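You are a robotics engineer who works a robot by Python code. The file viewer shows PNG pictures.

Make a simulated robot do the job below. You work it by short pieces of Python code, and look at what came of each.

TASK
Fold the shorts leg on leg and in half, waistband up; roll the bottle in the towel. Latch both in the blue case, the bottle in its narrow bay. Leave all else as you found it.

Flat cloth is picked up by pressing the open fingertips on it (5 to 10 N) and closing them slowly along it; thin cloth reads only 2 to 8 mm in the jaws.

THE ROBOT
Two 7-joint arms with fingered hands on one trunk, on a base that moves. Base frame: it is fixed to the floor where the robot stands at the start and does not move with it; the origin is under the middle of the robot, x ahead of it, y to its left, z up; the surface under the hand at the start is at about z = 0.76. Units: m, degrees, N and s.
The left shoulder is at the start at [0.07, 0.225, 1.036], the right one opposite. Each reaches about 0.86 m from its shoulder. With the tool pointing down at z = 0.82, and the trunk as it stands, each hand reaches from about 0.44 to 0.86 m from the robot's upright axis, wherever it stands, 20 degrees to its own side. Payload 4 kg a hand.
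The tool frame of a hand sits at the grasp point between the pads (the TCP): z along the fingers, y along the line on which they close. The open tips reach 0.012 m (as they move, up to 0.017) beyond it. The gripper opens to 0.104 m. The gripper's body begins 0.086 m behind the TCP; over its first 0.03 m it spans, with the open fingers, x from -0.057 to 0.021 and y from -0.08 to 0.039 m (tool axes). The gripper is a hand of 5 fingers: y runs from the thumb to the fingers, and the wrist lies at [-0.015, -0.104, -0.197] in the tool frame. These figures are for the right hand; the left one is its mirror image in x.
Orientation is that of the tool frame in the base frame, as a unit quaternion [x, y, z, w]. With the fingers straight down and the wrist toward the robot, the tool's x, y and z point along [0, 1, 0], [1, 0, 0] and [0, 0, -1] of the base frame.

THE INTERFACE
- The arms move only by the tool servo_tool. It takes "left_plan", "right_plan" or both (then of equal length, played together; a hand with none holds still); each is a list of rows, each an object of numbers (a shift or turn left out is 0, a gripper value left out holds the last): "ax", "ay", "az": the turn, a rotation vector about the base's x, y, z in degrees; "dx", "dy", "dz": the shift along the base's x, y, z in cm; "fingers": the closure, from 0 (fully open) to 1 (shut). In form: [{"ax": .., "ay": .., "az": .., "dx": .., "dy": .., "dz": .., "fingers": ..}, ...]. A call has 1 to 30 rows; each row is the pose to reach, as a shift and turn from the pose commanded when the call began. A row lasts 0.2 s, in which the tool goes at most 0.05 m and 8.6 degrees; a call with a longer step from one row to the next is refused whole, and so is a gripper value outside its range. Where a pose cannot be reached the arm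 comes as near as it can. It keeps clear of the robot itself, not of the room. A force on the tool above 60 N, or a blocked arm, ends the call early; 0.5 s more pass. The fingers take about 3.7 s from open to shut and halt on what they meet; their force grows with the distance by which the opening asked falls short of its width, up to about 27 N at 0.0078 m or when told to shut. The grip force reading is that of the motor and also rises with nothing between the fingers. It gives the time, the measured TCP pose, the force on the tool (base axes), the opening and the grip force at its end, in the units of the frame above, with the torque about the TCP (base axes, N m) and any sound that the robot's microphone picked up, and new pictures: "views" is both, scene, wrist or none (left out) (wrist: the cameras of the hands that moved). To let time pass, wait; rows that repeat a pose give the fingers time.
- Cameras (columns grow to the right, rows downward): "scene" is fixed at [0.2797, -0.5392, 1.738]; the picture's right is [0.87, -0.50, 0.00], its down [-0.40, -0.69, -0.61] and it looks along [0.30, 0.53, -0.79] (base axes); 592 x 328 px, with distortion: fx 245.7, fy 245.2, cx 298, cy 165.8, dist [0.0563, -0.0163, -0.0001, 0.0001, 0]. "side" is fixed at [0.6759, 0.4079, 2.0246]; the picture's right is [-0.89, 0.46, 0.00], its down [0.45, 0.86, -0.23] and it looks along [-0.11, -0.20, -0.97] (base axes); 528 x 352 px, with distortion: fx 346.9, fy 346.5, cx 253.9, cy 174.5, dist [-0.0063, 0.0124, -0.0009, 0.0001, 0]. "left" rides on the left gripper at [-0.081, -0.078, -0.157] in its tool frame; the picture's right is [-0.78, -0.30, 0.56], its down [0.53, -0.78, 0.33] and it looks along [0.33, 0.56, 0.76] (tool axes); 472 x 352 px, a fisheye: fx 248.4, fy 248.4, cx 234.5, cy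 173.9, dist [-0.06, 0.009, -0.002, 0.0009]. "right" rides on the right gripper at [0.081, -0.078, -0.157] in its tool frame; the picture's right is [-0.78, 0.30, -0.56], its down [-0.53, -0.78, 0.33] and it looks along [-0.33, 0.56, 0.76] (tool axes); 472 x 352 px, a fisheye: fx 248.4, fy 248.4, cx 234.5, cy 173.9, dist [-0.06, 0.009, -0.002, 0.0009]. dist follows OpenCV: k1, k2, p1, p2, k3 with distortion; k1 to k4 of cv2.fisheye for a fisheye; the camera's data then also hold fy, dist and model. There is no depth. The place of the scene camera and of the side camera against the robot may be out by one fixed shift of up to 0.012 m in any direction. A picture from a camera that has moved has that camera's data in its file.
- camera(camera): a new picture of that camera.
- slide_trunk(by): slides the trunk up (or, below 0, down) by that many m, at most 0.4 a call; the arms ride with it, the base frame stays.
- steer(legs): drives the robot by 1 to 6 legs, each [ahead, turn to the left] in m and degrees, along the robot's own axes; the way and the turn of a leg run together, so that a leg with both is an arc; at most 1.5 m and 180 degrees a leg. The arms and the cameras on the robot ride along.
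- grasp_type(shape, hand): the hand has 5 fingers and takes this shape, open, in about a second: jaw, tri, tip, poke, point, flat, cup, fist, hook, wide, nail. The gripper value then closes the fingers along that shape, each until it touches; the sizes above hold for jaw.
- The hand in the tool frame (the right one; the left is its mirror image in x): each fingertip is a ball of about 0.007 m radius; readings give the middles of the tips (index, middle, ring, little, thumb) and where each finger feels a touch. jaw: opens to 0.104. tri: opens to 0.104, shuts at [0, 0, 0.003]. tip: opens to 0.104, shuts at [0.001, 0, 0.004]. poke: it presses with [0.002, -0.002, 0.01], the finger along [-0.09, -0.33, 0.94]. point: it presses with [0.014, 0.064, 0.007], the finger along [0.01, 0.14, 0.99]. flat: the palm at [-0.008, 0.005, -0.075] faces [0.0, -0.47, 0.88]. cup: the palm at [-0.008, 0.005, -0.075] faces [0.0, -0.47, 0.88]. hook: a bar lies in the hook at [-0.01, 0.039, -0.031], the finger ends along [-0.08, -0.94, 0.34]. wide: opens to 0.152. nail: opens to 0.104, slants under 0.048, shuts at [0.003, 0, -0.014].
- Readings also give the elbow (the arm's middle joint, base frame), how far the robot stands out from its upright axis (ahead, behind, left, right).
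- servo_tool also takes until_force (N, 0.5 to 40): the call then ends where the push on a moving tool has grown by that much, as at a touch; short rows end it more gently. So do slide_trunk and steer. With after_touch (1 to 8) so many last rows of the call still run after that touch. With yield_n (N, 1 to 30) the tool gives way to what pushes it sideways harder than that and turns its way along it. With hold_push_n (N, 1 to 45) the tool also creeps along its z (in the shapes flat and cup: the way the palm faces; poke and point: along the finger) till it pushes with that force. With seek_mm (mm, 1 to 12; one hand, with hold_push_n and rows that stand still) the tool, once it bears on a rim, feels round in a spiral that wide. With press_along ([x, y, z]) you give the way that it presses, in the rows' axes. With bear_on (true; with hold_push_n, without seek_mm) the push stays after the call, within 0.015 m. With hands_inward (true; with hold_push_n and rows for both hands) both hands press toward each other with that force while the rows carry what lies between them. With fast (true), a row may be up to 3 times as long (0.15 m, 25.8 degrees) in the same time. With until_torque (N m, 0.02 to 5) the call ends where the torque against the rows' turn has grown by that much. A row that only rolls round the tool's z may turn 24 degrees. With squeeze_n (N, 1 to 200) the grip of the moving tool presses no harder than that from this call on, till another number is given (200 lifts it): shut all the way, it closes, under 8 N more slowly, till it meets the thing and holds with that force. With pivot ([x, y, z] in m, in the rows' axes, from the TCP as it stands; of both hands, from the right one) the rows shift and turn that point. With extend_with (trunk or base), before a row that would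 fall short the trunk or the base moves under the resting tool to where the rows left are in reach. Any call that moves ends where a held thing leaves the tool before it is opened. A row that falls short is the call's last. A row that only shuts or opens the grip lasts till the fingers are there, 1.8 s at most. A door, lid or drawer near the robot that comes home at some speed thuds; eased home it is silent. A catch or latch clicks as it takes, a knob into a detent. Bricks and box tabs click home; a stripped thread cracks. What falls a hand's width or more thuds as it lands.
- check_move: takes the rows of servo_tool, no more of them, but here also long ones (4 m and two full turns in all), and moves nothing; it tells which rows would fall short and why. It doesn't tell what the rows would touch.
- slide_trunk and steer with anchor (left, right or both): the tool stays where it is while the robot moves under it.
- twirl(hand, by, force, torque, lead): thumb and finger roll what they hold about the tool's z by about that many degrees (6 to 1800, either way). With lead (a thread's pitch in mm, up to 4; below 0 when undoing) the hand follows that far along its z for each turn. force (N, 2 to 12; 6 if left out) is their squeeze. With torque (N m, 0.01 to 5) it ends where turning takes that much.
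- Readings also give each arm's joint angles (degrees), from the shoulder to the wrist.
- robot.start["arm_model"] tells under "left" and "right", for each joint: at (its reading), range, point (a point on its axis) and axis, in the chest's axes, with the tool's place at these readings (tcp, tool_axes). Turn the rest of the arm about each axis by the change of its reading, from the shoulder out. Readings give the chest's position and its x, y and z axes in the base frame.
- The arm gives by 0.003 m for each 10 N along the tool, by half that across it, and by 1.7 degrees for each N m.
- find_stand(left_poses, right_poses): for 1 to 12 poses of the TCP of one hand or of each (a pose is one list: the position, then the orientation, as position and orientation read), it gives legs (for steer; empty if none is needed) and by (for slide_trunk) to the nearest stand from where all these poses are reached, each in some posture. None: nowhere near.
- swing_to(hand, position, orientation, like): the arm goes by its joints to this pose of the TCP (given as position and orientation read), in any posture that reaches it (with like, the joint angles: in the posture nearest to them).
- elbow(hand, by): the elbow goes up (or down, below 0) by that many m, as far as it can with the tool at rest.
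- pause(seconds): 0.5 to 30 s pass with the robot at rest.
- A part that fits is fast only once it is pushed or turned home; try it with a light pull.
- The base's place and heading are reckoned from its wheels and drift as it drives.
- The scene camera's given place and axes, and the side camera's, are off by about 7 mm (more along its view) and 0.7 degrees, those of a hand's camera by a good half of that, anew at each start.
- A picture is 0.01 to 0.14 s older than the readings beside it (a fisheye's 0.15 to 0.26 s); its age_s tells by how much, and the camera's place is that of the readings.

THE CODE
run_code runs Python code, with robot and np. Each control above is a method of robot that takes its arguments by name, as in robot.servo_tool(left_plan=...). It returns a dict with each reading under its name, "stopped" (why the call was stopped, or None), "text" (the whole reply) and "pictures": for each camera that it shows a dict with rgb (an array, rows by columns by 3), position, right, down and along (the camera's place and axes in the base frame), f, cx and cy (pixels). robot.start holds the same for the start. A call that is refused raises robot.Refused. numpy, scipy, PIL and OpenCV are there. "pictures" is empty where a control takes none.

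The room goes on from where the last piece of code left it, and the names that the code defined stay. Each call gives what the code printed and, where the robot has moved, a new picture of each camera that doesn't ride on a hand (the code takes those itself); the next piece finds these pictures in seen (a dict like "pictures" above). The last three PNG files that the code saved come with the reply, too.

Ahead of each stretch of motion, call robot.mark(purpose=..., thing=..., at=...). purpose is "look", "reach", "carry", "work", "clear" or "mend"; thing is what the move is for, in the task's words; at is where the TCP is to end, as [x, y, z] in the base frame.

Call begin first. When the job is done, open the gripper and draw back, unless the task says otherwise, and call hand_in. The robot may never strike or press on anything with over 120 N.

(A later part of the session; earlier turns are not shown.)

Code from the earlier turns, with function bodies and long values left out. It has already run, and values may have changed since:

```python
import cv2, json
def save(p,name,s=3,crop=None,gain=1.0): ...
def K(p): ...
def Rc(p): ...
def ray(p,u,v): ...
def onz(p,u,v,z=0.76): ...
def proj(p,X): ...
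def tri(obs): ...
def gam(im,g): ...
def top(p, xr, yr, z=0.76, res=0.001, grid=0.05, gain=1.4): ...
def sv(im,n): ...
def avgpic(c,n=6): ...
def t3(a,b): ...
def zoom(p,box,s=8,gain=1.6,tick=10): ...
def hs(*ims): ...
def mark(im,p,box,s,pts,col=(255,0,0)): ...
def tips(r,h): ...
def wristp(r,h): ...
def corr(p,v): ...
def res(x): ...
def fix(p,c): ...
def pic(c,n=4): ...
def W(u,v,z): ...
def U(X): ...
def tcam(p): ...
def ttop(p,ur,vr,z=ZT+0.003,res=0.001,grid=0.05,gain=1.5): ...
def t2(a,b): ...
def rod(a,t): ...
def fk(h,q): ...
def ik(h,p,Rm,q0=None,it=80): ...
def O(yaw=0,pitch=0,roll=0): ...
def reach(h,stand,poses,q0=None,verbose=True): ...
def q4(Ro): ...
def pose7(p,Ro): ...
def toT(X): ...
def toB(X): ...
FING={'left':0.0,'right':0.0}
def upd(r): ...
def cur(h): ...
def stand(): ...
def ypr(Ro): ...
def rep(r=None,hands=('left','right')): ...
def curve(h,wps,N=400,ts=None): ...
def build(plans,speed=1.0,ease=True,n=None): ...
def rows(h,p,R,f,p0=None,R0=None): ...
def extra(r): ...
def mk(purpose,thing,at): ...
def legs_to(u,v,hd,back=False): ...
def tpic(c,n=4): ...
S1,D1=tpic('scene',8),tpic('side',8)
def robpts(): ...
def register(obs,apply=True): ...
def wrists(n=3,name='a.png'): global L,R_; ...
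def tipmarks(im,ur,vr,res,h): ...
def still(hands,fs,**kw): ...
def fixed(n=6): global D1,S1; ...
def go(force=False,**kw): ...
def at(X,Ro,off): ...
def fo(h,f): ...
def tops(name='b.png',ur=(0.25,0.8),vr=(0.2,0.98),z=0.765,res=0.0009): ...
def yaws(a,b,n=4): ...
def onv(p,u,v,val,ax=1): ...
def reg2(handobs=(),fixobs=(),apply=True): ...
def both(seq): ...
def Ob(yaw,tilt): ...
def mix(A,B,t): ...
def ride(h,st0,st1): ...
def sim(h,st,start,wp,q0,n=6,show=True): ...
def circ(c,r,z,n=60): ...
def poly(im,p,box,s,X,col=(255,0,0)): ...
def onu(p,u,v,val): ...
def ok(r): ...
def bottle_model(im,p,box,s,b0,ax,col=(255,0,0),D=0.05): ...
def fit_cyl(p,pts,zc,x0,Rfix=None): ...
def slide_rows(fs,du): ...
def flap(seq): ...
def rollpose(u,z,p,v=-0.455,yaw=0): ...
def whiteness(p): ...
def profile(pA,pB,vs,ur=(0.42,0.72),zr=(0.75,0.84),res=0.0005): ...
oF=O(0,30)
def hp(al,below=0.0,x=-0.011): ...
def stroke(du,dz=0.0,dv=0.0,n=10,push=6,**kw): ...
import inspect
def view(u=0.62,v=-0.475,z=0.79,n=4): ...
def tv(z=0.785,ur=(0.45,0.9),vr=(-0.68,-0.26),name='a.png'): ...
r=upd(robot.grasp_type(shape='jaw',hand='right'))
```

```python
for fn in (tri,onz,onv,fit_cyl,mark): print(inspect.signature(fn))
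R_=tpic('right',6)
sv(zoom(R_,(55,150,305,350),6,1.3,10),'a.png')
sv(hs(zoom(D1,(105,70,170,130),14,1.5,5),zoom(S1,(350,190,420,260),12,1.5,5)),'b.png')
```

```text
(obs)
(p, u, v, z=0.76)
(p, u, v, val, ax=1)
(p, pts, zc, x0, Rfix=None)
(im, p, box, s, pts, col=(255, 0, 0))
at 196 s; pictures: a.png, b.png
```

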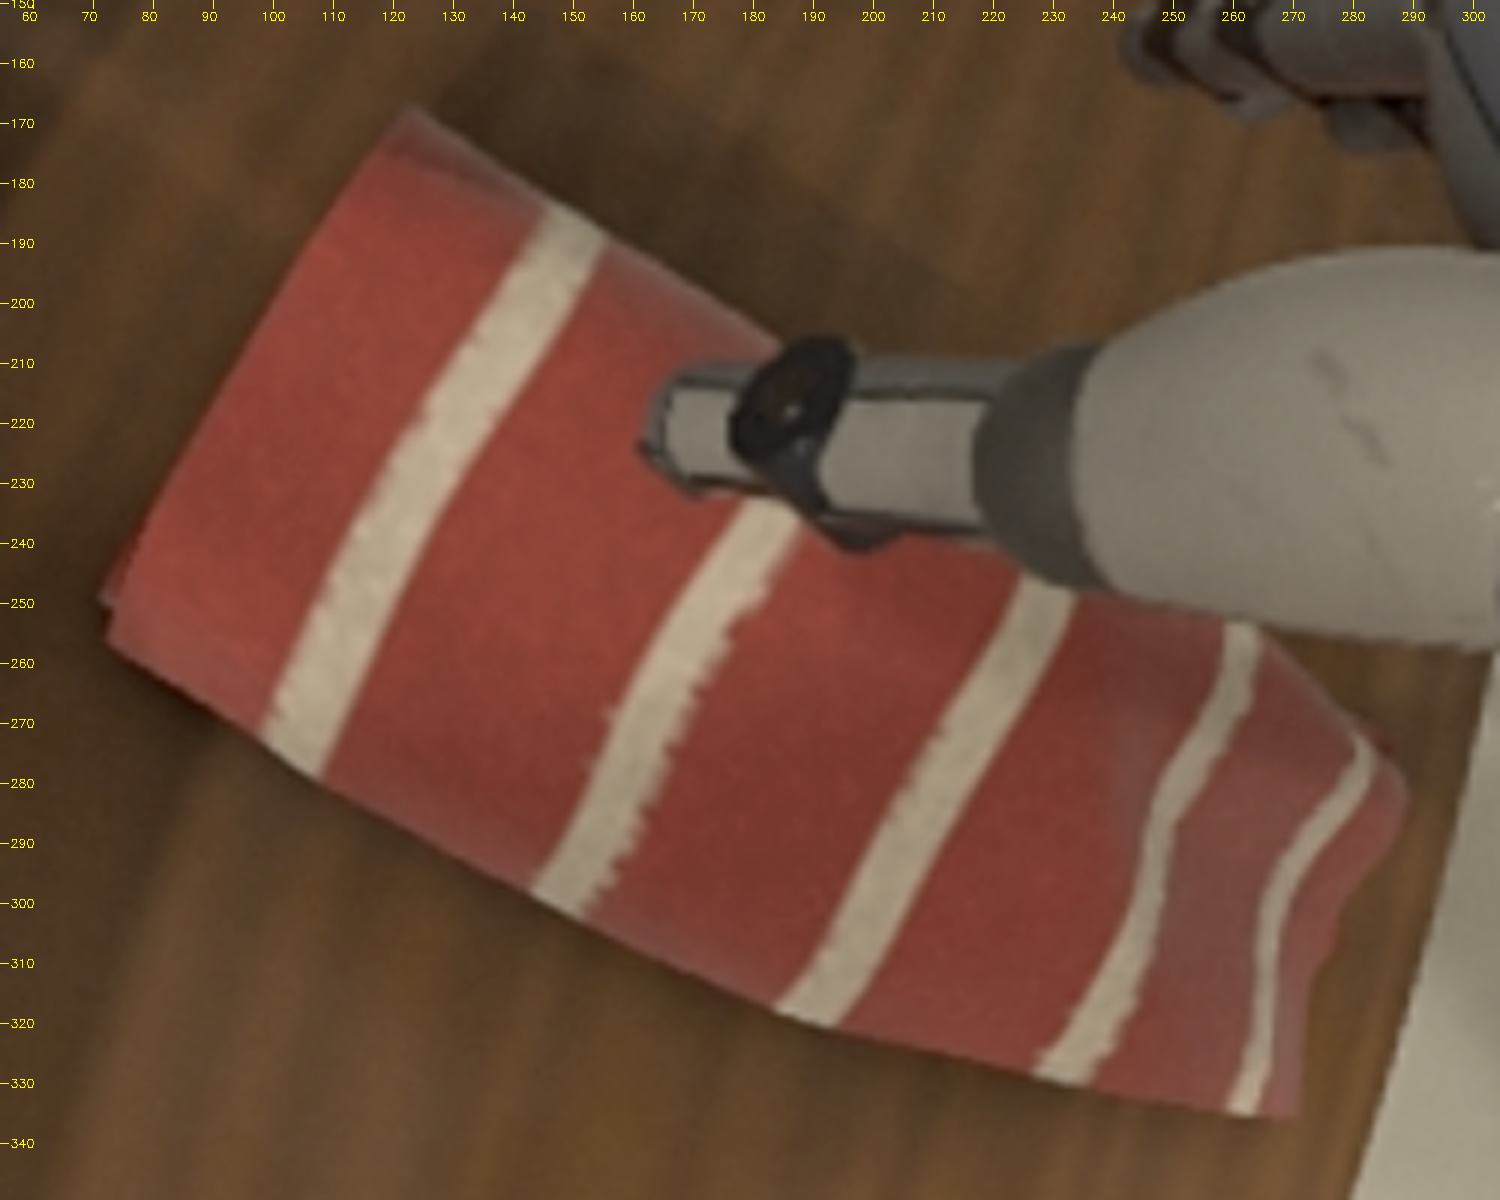

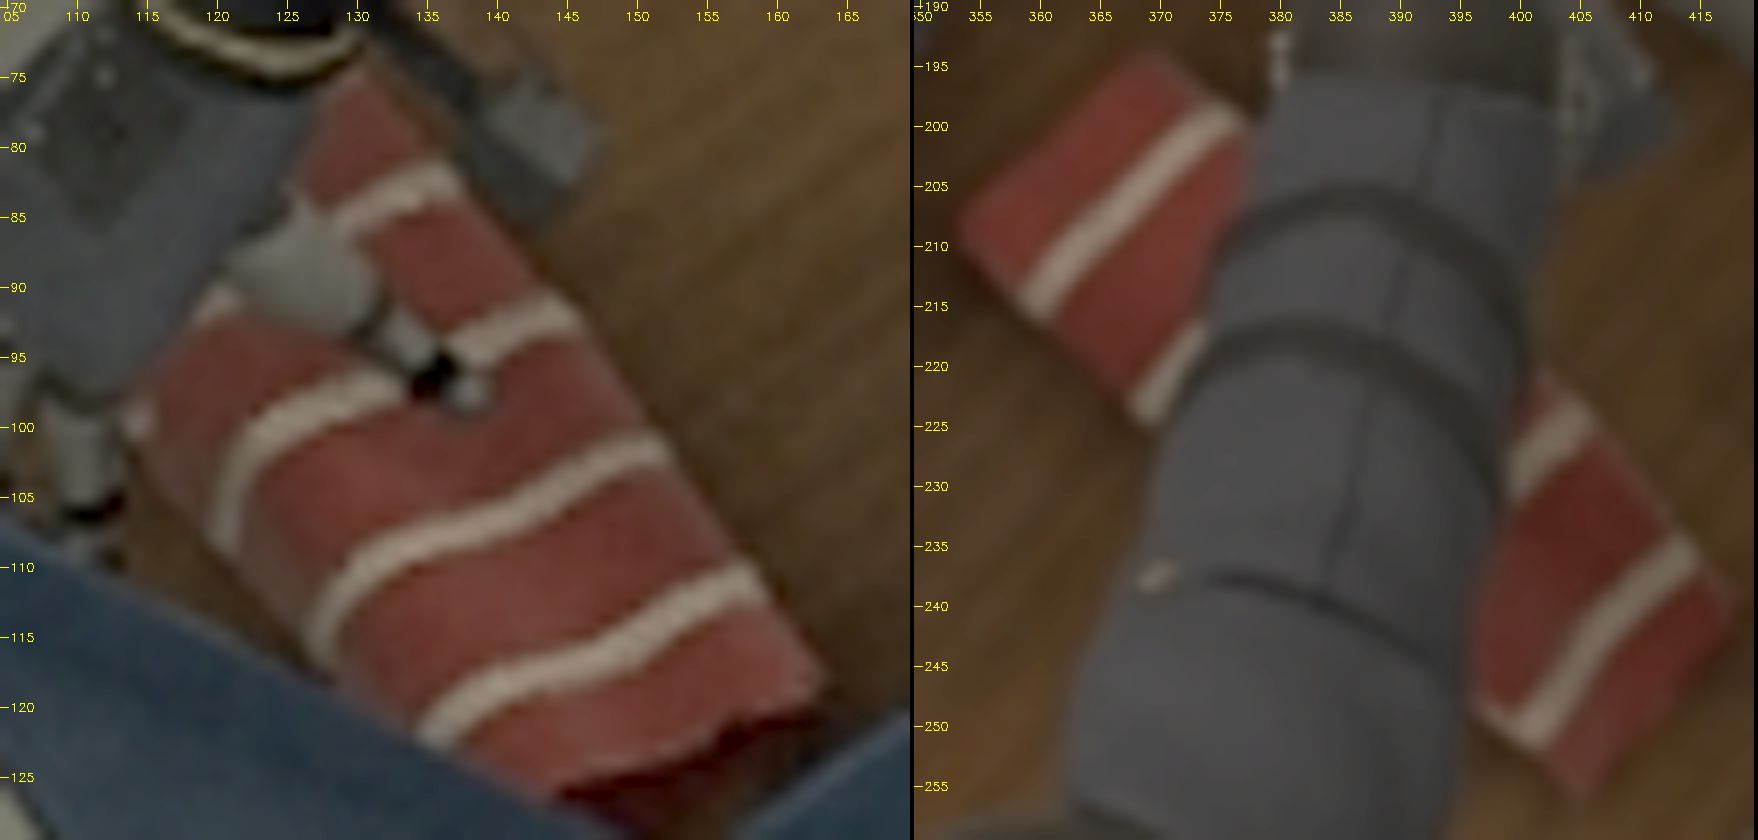

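```python
print(tri([(R_,103,276),(D1,158,110.5),(S1,358.8,215.6)]))
print(tri([(R_,147.5,300),(D1,151.7,101),(S1,368.5,224.5)]))
print(tri([(R_,189,319.5),(D1,145,91)]))
print(tri([(R_,231,329.5),(D1,136.6,81.5)]))
print(tri([(R_,261.5,335),(S1,400,251.8)]))
print('corner',tri([(R_,72,256),(D1,163.5,118),(S1,353,207.5)]))
for q in [(123,166),(150,186),(185,207),(264,254),(280,270),(72,249)]:
    print(q,[onz(R_,*q,z).round(3) for z in (0.76,0.79,0.805,0.815)])
# stripes on top
for q in [(150,187),(140,203),(127,223),(115,248),(103,276)]: print(q,onv(R_,*q,-0.381).round(3))
for q in [(184,234),(170,254),(160,275),(147.5,300)]: print(q,onv(R_,*q,-0.431).round(3))
for q in [(229,249),(216,272),(202,296),(189,319.5)]: print(q,onv(R_,*q,-0.481).round(3))
for q in [(127,116),(131,110.5),(136,108),(141,105.5),(146,102.7),(151.7,101)]: print('D',q,onv(D1,*q,-0.431).round(3))
```

```text
(array([ 0.6857, -0.3843,  0.7737]), [0.0019, 0.0027, 0.0035])
(array([ 0.6841, -0.4352,  0.7719]), [0.0017, 0.0012, 0.0011])
(array([ 0.682 , -0.4765,  0.7911]), [0.001, 0.001])
(array([ 0.6849, -0.5348,  0.7833]), [0.001, 0.001])
(array([ 0.6863, -0.5848,  0.7777]), [0.0022, 0.0022])
corner (array([ 0.6883, -0.3454,  0.7814]), [0.0029, 0.0009, 0.0022])
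(123, 166) [array([ 0.807, -0.348,  0.76 ]), array([ 0.793, -0.35 ,  0.79 ]), array([ 0.787, -0.351,  0.805]), array([ 0.782, -0.352,  0.815])]
(150, 186) [array([ 0.804, -0.388,  0.76 ]), array([ 0.791, -0.385,  0.79 ]), array([ 0.785, -0.384,  0.805]), array([ 0.781, -0.383,  0.815])]
(185, 207) [array([ 0.805, -0.436,  0.76 ]), array([ 0.792, -0.428,  0.79 ]), array([ 0.786, -0.424,  0.805]), array([ 0.781, -0.421,  0.815])]
(264, 254) [array([ 0.801, -0.566,  0.76 ]), array([ 0.789, -0.543,  0.79 ]), array([ 0.782, -0.531,  0.805]), array([ 0.778, -0.524,  0.815])]
(280, 270) [array([ 0.79 , -0.603,  0.76 ]), array([ 0.779, -0.575,  0.79 ]), array([ 0.773, -0.562,  0.805]), array([ 0.769, -0.553,  0.815])]
(72, 249) [array([ 0.695, -0.344,  0.76 ]), array([ 0.695, -0.346,  0.79 ]), array([ 0.694, -0.347,  0.805]), array([ 0.694, -0.348,  0.815])]
(150, 187) [ 0.77  -0.381  0.839]
(140, 203) [ 0.757 -0.381  0.827]
(127, 223) [ 0.743 -0.381  0.801]
(115, 248) [ 0.716 -0.381  0.803]
(103, 276) [ 0.688 -0.381  0.809]
(184, 234) [ 0.757 -0.431  0.814]
(170, 254) [ 0.738 -0.431  0.798]
(160, 275) [ 0.715 -0.431  0.793]
(147.5, 300) [ 0.686 -0.431  0.786]
(229, 249) [ 0.766 -0.481  0.813]
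(216, 272) [ 0.74  -0.481  0.803]
(202, 296) [ 0.712 -0.481  0.791]
(189, 319.5) [ 0.683 -0.481  0.782]
D (127, 116) [ 0.793 -0.431  0.793]
D (131, 110.5) [ 0.768 -0.431  0.809]
D (136, 108) [ 0.748 -0.431  0.804]
D (141, 105.5) [ 0.727 -0.431  0.798]
D (146, 102.7) [ 0.706 -0.431  0.795]
D (151.7, 101) [ 0.684 -0.431  0.781]
at 196 s; pictures: none, as the robot has not moved
```

```python
mk('reach','the rolled towel with the bottle',(0.765,-0.446,0.779))
r=ok(go(right=[((0.765,-0.446,0.82),O(0,0),0.15),((0.765,-0.446,0.779),O(0,0),0.2)],n=7))
print(tips(r,'right'))
r=still(['right'],[0.3,0.4,0.5,0.6,0.7,0.8],squeeze_n=12)
print(tips(r,'right'))
wrists(); view(0.76)
```

```text
t 197.9 stopped: None stand [ 0.078 -0.091  0.171  1.111] []
  right [ 0.7652 -0.4464  0.7795] ypr [-0.1  0.1  0.1] F [-0.5 -0.6  2. ] w 0.0822 grip 0.0 elbow [ 0.39 -0.55  1.1 ] q [90, 48, -116, 71, 75, -33, 38]
   >> right joints allow a turn about the tool's z of: [100.0, 0.0]
[[ 0.86066303 -0.30416549  0.77548211]
 [ 0.86364599 -0.32110553  0.77576007]
 [ 0.86666821 -0.3365223   0.77984042]
 [ 0.86905607 -0.35307498  0.79431823]
 [ 0.76556575 -0.32653329  0.77652522]]
t 201.6 stopped: None stand [ 0.078 -0.091  0.171  1.111] [('right_touch', [[0.0059, 0.0224, 0.0018], None, [-0.0284, 0.0219, -0.0005], None, [0.0012, -0.0232, -0.0009]])]
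  right [ 0.7651 -0.4465  0.7793] ypr [-0.1  0.1  0.1] F [-0.7 -0.8  0.8] w 0.043 grip 11.3 elbow [ 0.39 -0.55  1.1 ] q [90, 48, -116, 71, 75, -33, 38]
   >> right joints allow a turn about the tool's z of: [100.0, 0.0]
[[ 0.84158651 -0.30720622  0.774953  ]
 [ 0.84442492 -0.32508351  0.77502934]
 [ 0.84566074 -0.34191922  0.77850521]
 [ 0.84738274 -0.35513332  0.79068726]
 [ 0.7848333  -0.32183421  0.77665742]]
at 202 s; pictures: scene, side, a.png, b.png
```

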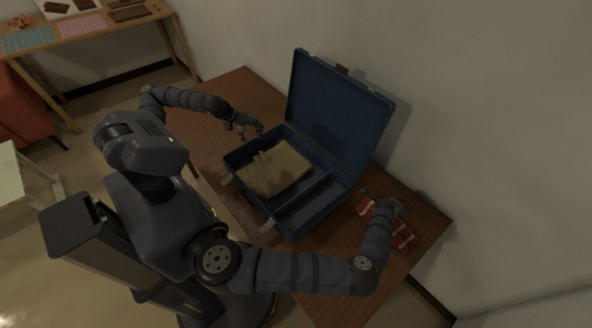

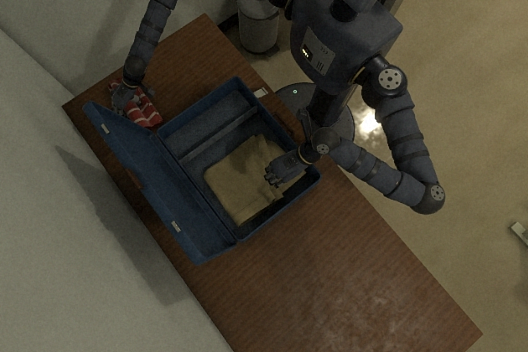

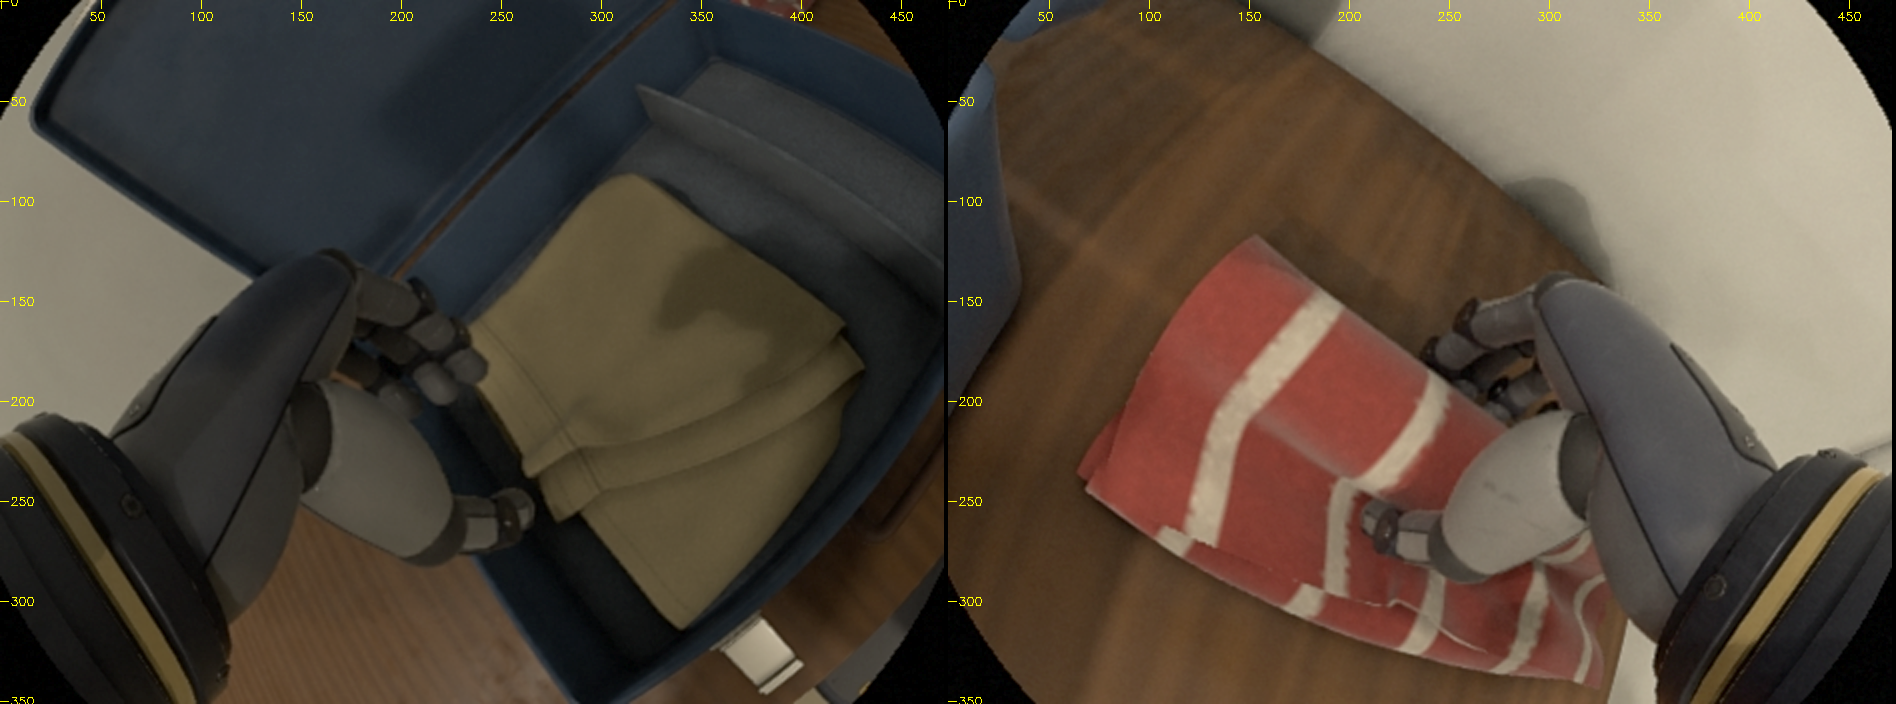

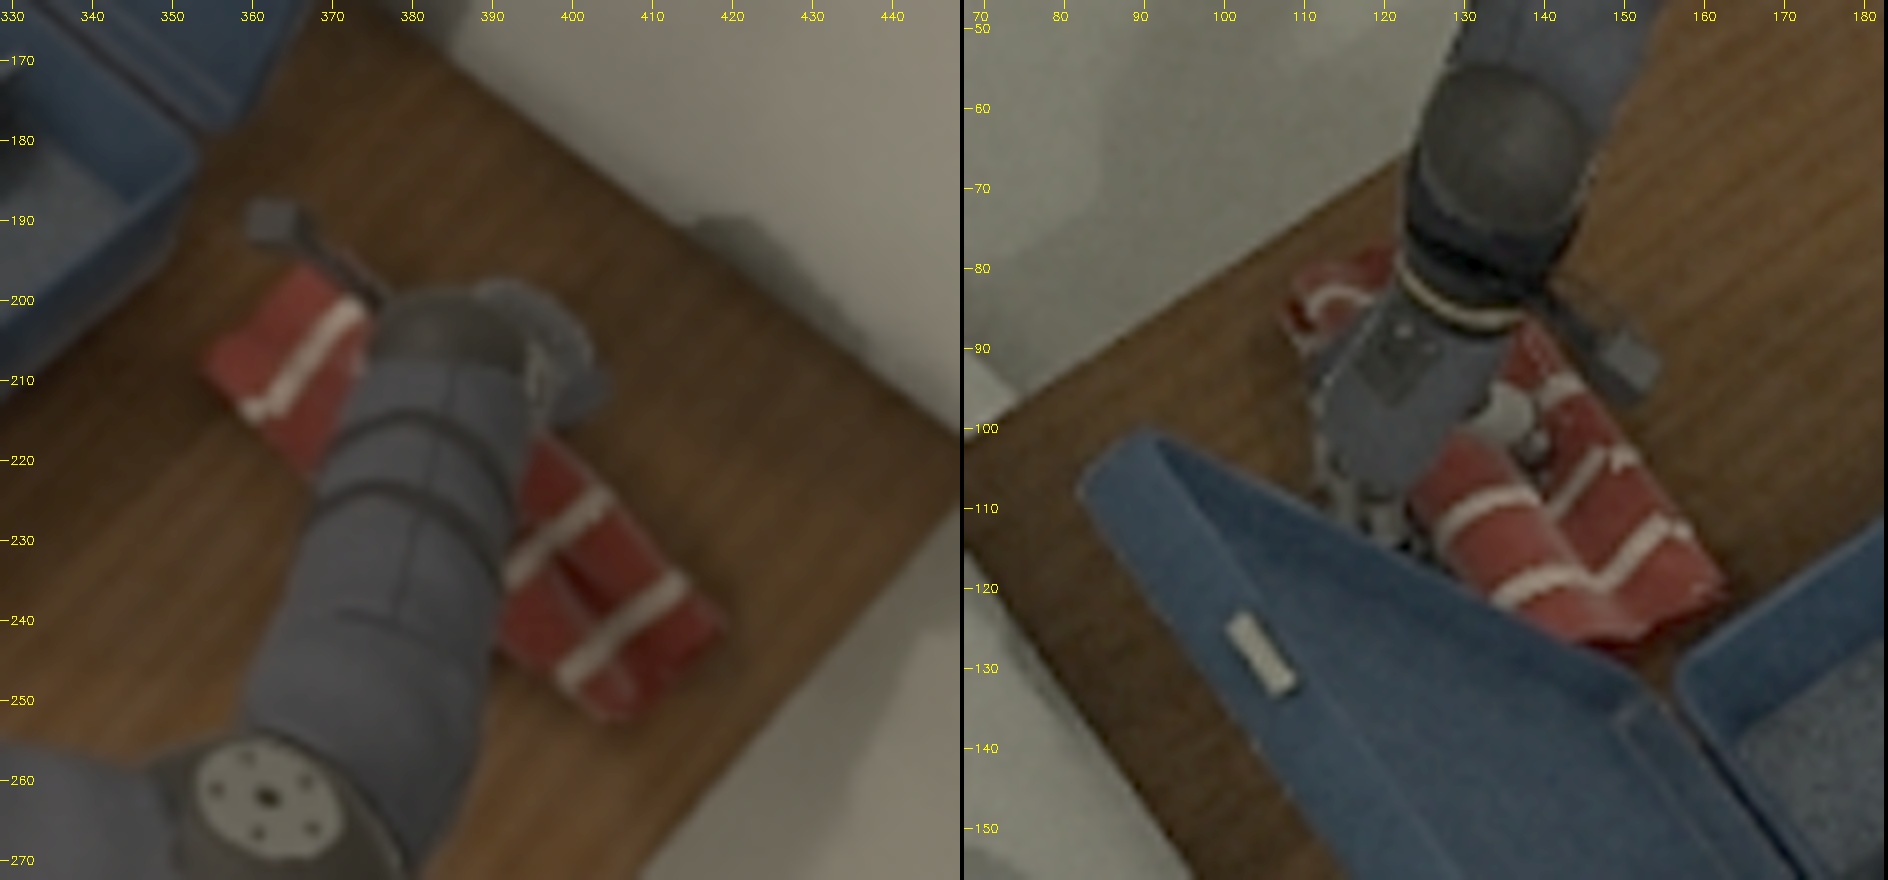

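```python
mk('carry','the rolled towel with the bottle',(0.73,-0.446,0.845))
r=ok(go(right=[((0.763,-0.446,0.805),O(0,0),0.8),((0.73,-0.446,0.845),O(0,0),0.8)],n=7))
wrists(); view(0.73,z=0.84)
sv(zoom(R_,(55,100,345,350),5,1.3,10),'c.png')
```

```text
t 204.1 stopped: None stand [ 0.078 -0.091  0.171  1.111] [('right_touch', [[0.0063, 0.0237, 0.0021], None, [-0.0276, 0.0221, -0.0009], None, [0.0013, -0.0233, 0.0001]])]
  right [ 0.7299 -0.4456  0.8446] ypr [-0.1  0.1  0.1] F [-0.6 -0.8 -2.8] w 0.043 grip 12.1 elbow [ 0.35 -0.58  1.13] q [99, 56, -116, 85, 72, -41, 42]
   >> right joints allow a turn about the tool's z of: [130.0, -90.0]
at 205 s; pictures: scene, side, a.png, b.png, c.png
```

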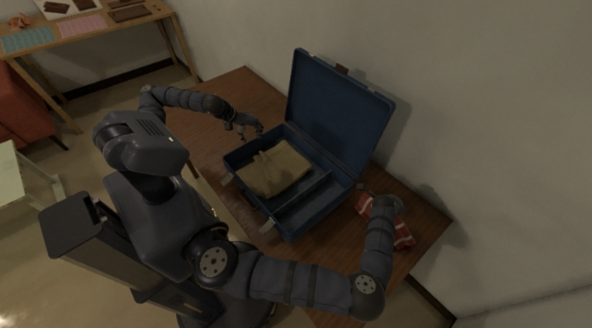

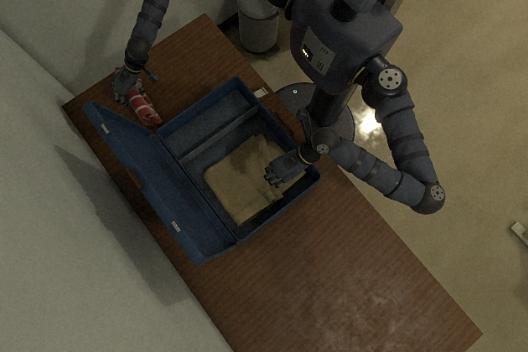

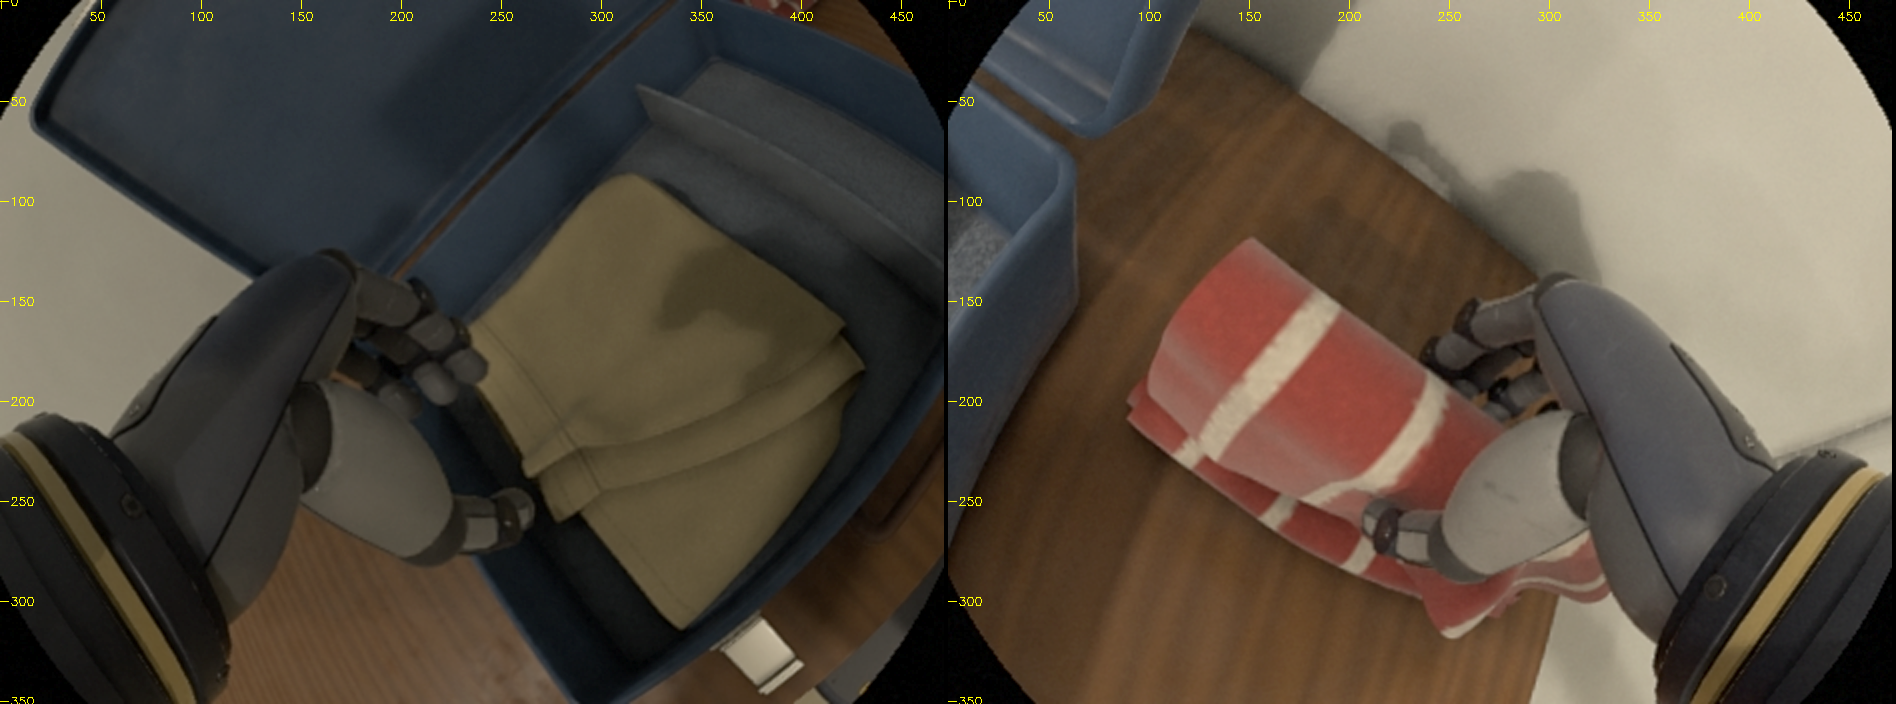

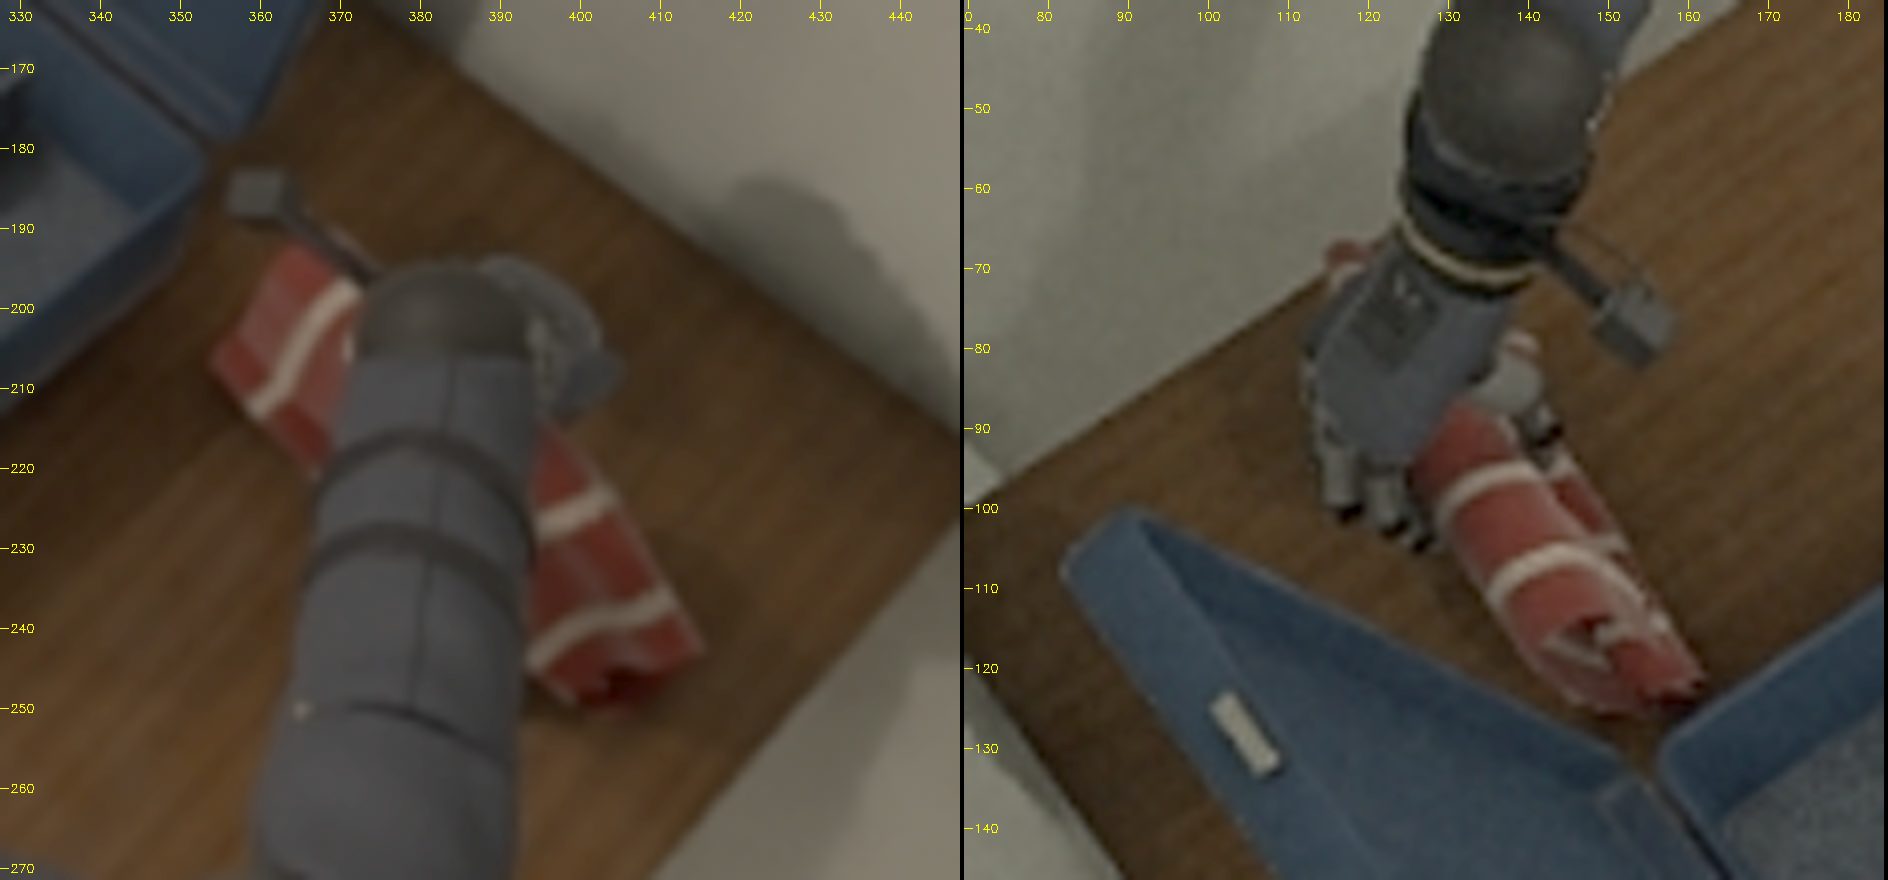

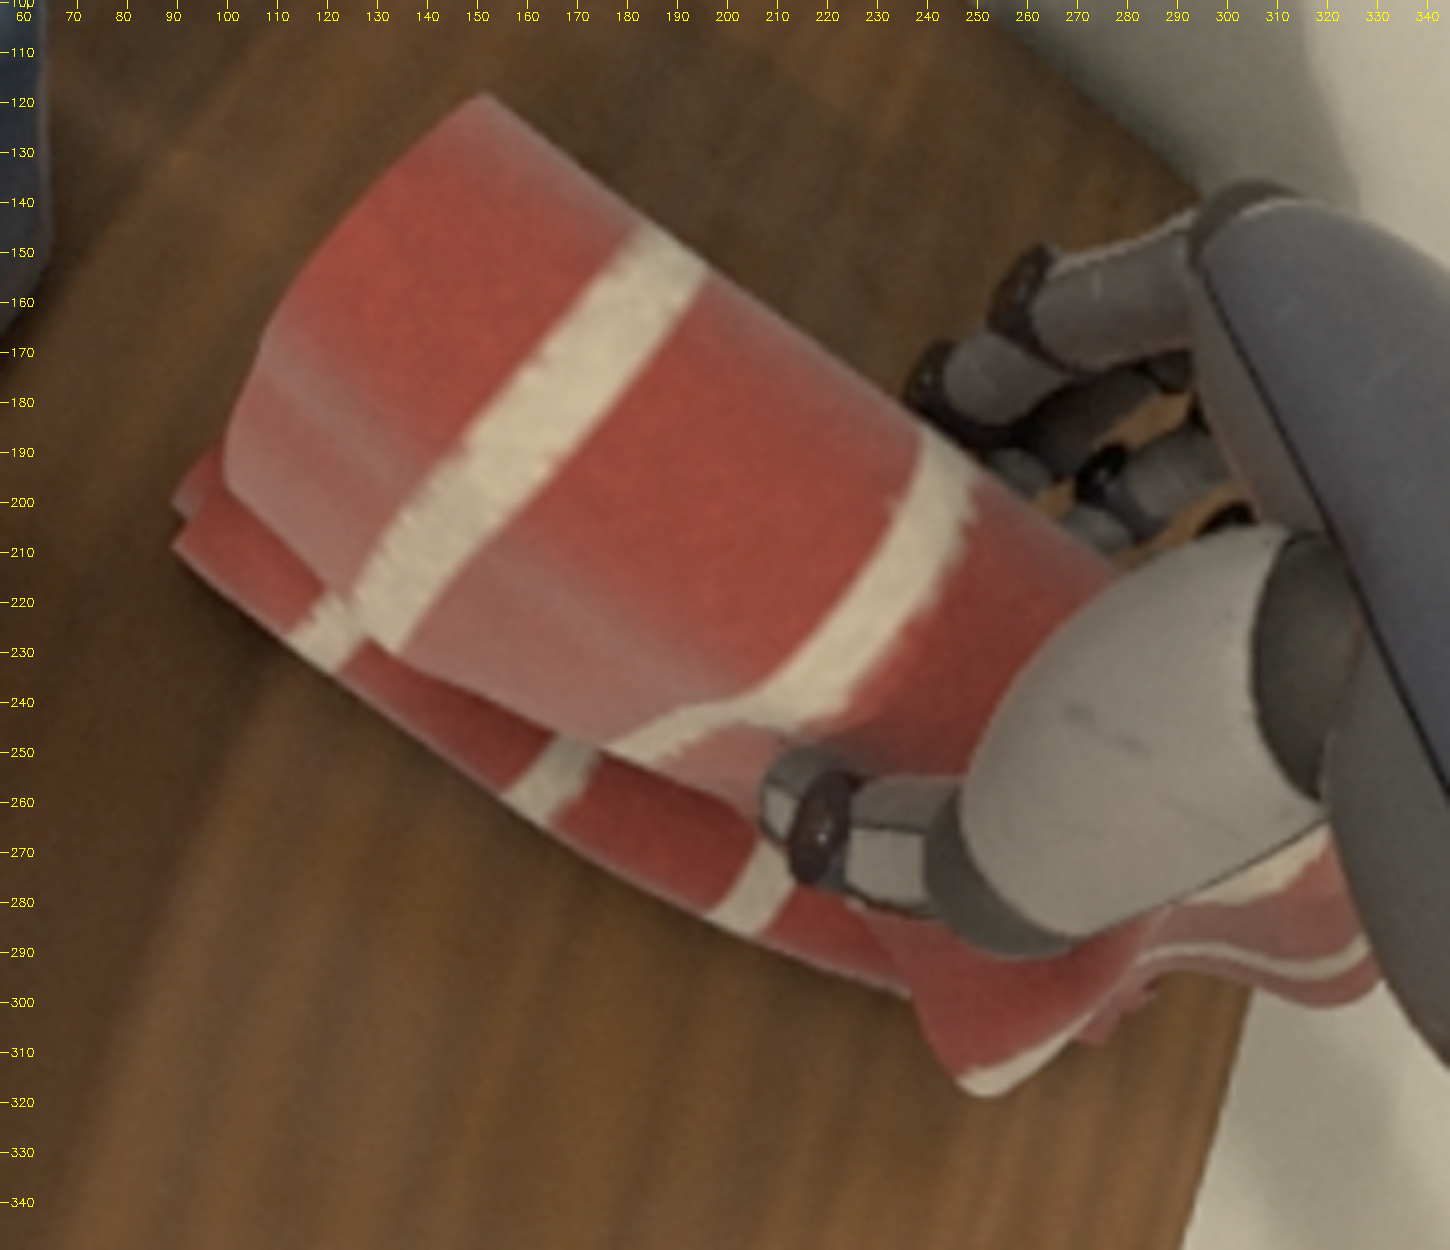

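```python
fixed(16)
sv(hs(zoom(D1,(128,92,168,132),22,1.8,5),zoom(S1,(385,215,420,255),22,1.8,5)),'a.png')
print('hem corner',tri([(R_,99.5,196),(S1,356.5,203)]))
print('pleat corner',tri([(R_,89,209),(S1,353.5,207),(D1,162,122)]))
print('pleat s1',tri([(R_,116.5,231),(S1,359.7,213.5)]))
for q in [(151,118),(125,143),(108,166),(99.5,196),(89,209),(89,199)]: print(q,onv(R_,*q,-0.346).round(3))
for q in [(130,228),(116.5,231)]: print(q,onv(R_,*q,-0.383).round(3))
for q in [(179,251),(159,262)]: print(q,onv(R_,*q,-0.433).round(3))
```

```text
hem corner (array([ 0.7096, -0.3444,  0.7967]), [0.0028, 0.0028])
pleat corner (array([ 0.701 , -0.3408,  0.7674]), [0.0014, 0.002, 0.0006])
pleat s1 (array([ 0.6998, -0.3759,  0.7605]), [0.0002, 0.0002])
(151, 118) [ 0.812 -0.346  0.791]
(125, 143) [ 0.739 -0.346  0.848]
(108, 166) [ 0.715 -0.346  0.855]
(99.5, 196) [ 0.714 -0.346  0.786]
(89, 209) [ 0.693 -0.346  0.813]
(89, 199) [ 0.692 -0.346  0.848]
(130, 228) [ 0.701 -0.383  0.797]
(116.5, 231) [ 0.725 -0.383  0.618]
(179, 251) [ 0.707 -0.433  0.79 ]
(159, 262) [ 0.696 -0.433  0.74 ]
at 207 s; pictures: a.png
```

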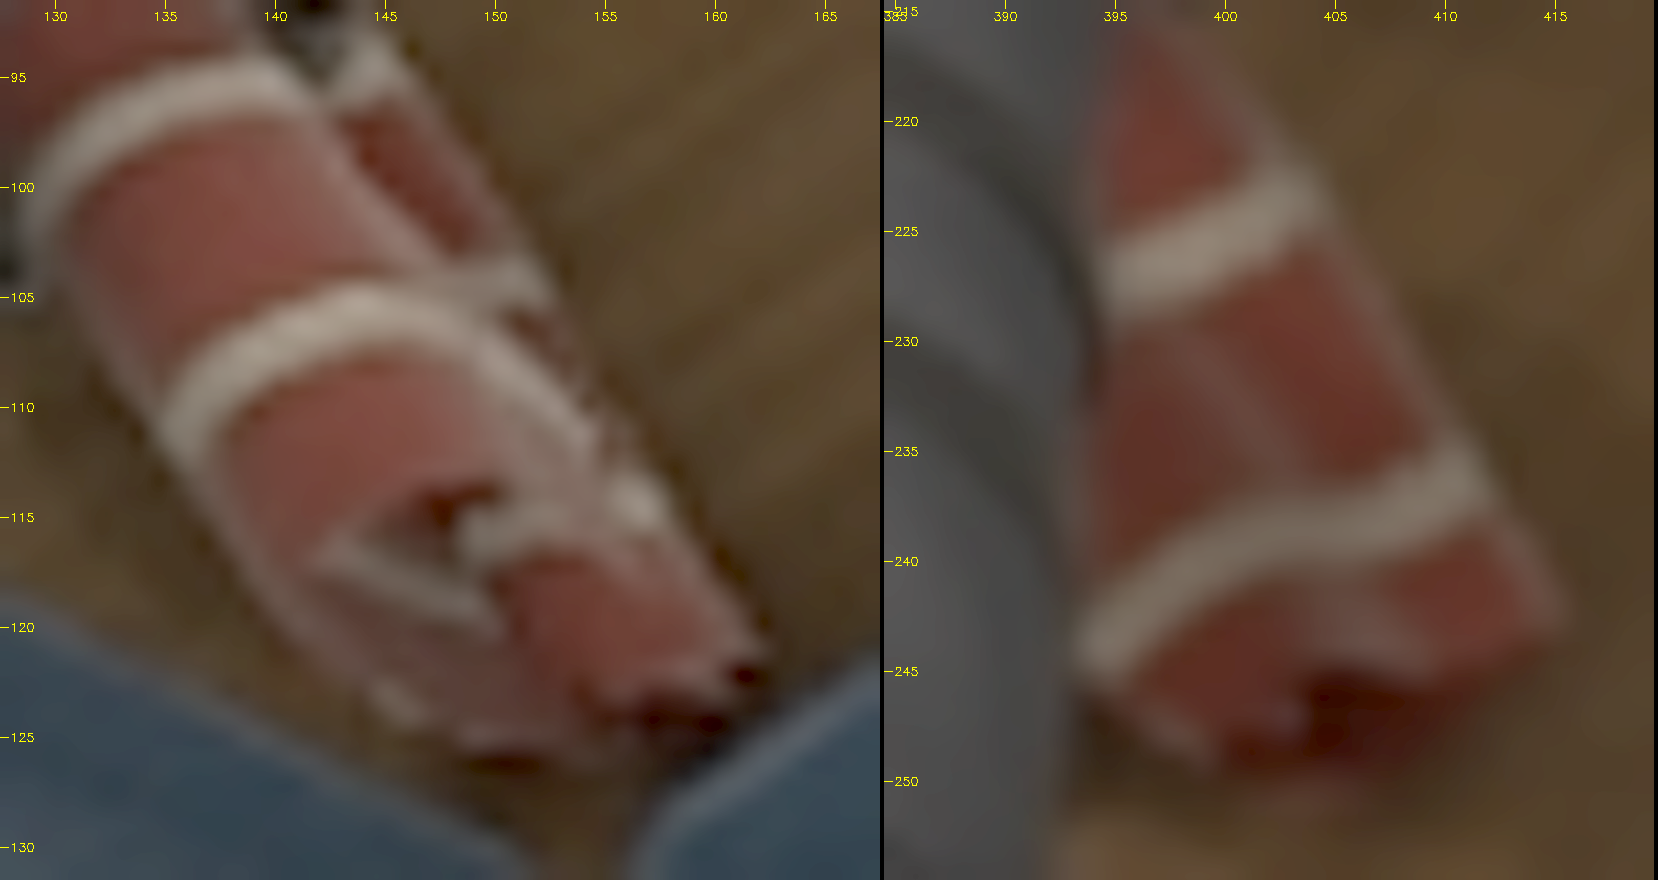

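```python
for nm,qs,vv in [('outer s1',[(135.5,112),(139,107),(144,105),(149,107),(153.5,111.5)],-0.381),('inner front s1',[(142.5,116.5),(146,118),(149.5,119.5)],-0.381),('inner back s1',[(148.5,116.3),(152,115),(156.5,114.5)],-0.381),
   ('edge outer',[(141,118),(143,115.5),(147,113.5),(151,114),(154,116)],-0.346),('edge front',[(140.5,120),(145,123.5),(150,125.5),(155,126)],-0.346),('edge inner',[(149.5,118),(152,121.5),(155,123.5),(160,122.5),(162.5,121)],-0.346)]:
    print(nm,[onv(D1,*q,vv)[[0,2]].round(3).tolist() for q in qs])
im=top(D1,(0.66,0.80),(-0.45,-0.28),0.8,0.0002,0.02)
# cross-section at v=-0.381 and v=-0.346
def sect(p,vv,ur,zr,res=0.0002,gain=1.8):
    us=np.arange(ur[0],ur[1],res); zs=np.arange(zr[1],zr[0],-res); U,Z=np.meshgrid(us,zs)
    uv=proj(p,np.stack([U,np.full_like(U,vv),Z],-1)).astype(np.float32)
    im=gam(cv2.remap(p['rgb'],uv[...,0],uv[...,1],cv2.INTER_CUBIC),gain).copy()
    for u in np.arange(np.ceil(ur[0]/0.02)*0.02,ur[1],0.02):
        c=int((u-ur[0])/res); cv2.line(im,(c,0),(c,12),(255,255,0),1); cv2.putText(im,'%.2f'%u,(c,24),0,0.4,(255,255,0),1)
    for z in np.arange(np.ceil(zr[0]/0.02)*0.02,zr[1],0.02):
        c=int((zr[1]-z)/res); cv2.line(im,(0,c),(12,c),(255,255,0),1); cv2.putText(im,'%.2f'%z,(14,c),0,0.4,(255,255,0),1)
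    return im
sv(hs(sect(D1,-0.346,(0.66,0.80),(0.74,0.91)),sect(D1,-0.381,(0.66,0.80),(0.74,0.91))),'a.png')
```

```text
outer s1 [[0.757, 0.87], [0.737, 0.884], [0.718, 0.876], [0.708, 0.845], [0.703, 0.799]]
inner front s1 [[0.748, 0.815], [0.741, 0.79], [0.734, 0.765]]
inner back s1 [[0.729, 0.79], [0.716, 0.783], [0.7, 0.766]]
edge outer [[0.754, 0.877], [0.744, 0.883], [0.728, 0.879], [0.718, 0.859], [0.713, 0.834]]
edge front [[0.76, 0.867], [0.756, 0.826], [0.746, 0.791], [0.732, 0.764]]
edge inner [[0.731, 0.841], [0.731, 0.808], [0.726, 0.781], [0.708, 0.764], [0.697, 0.762]]
at 207 s; pictures: a.png
```

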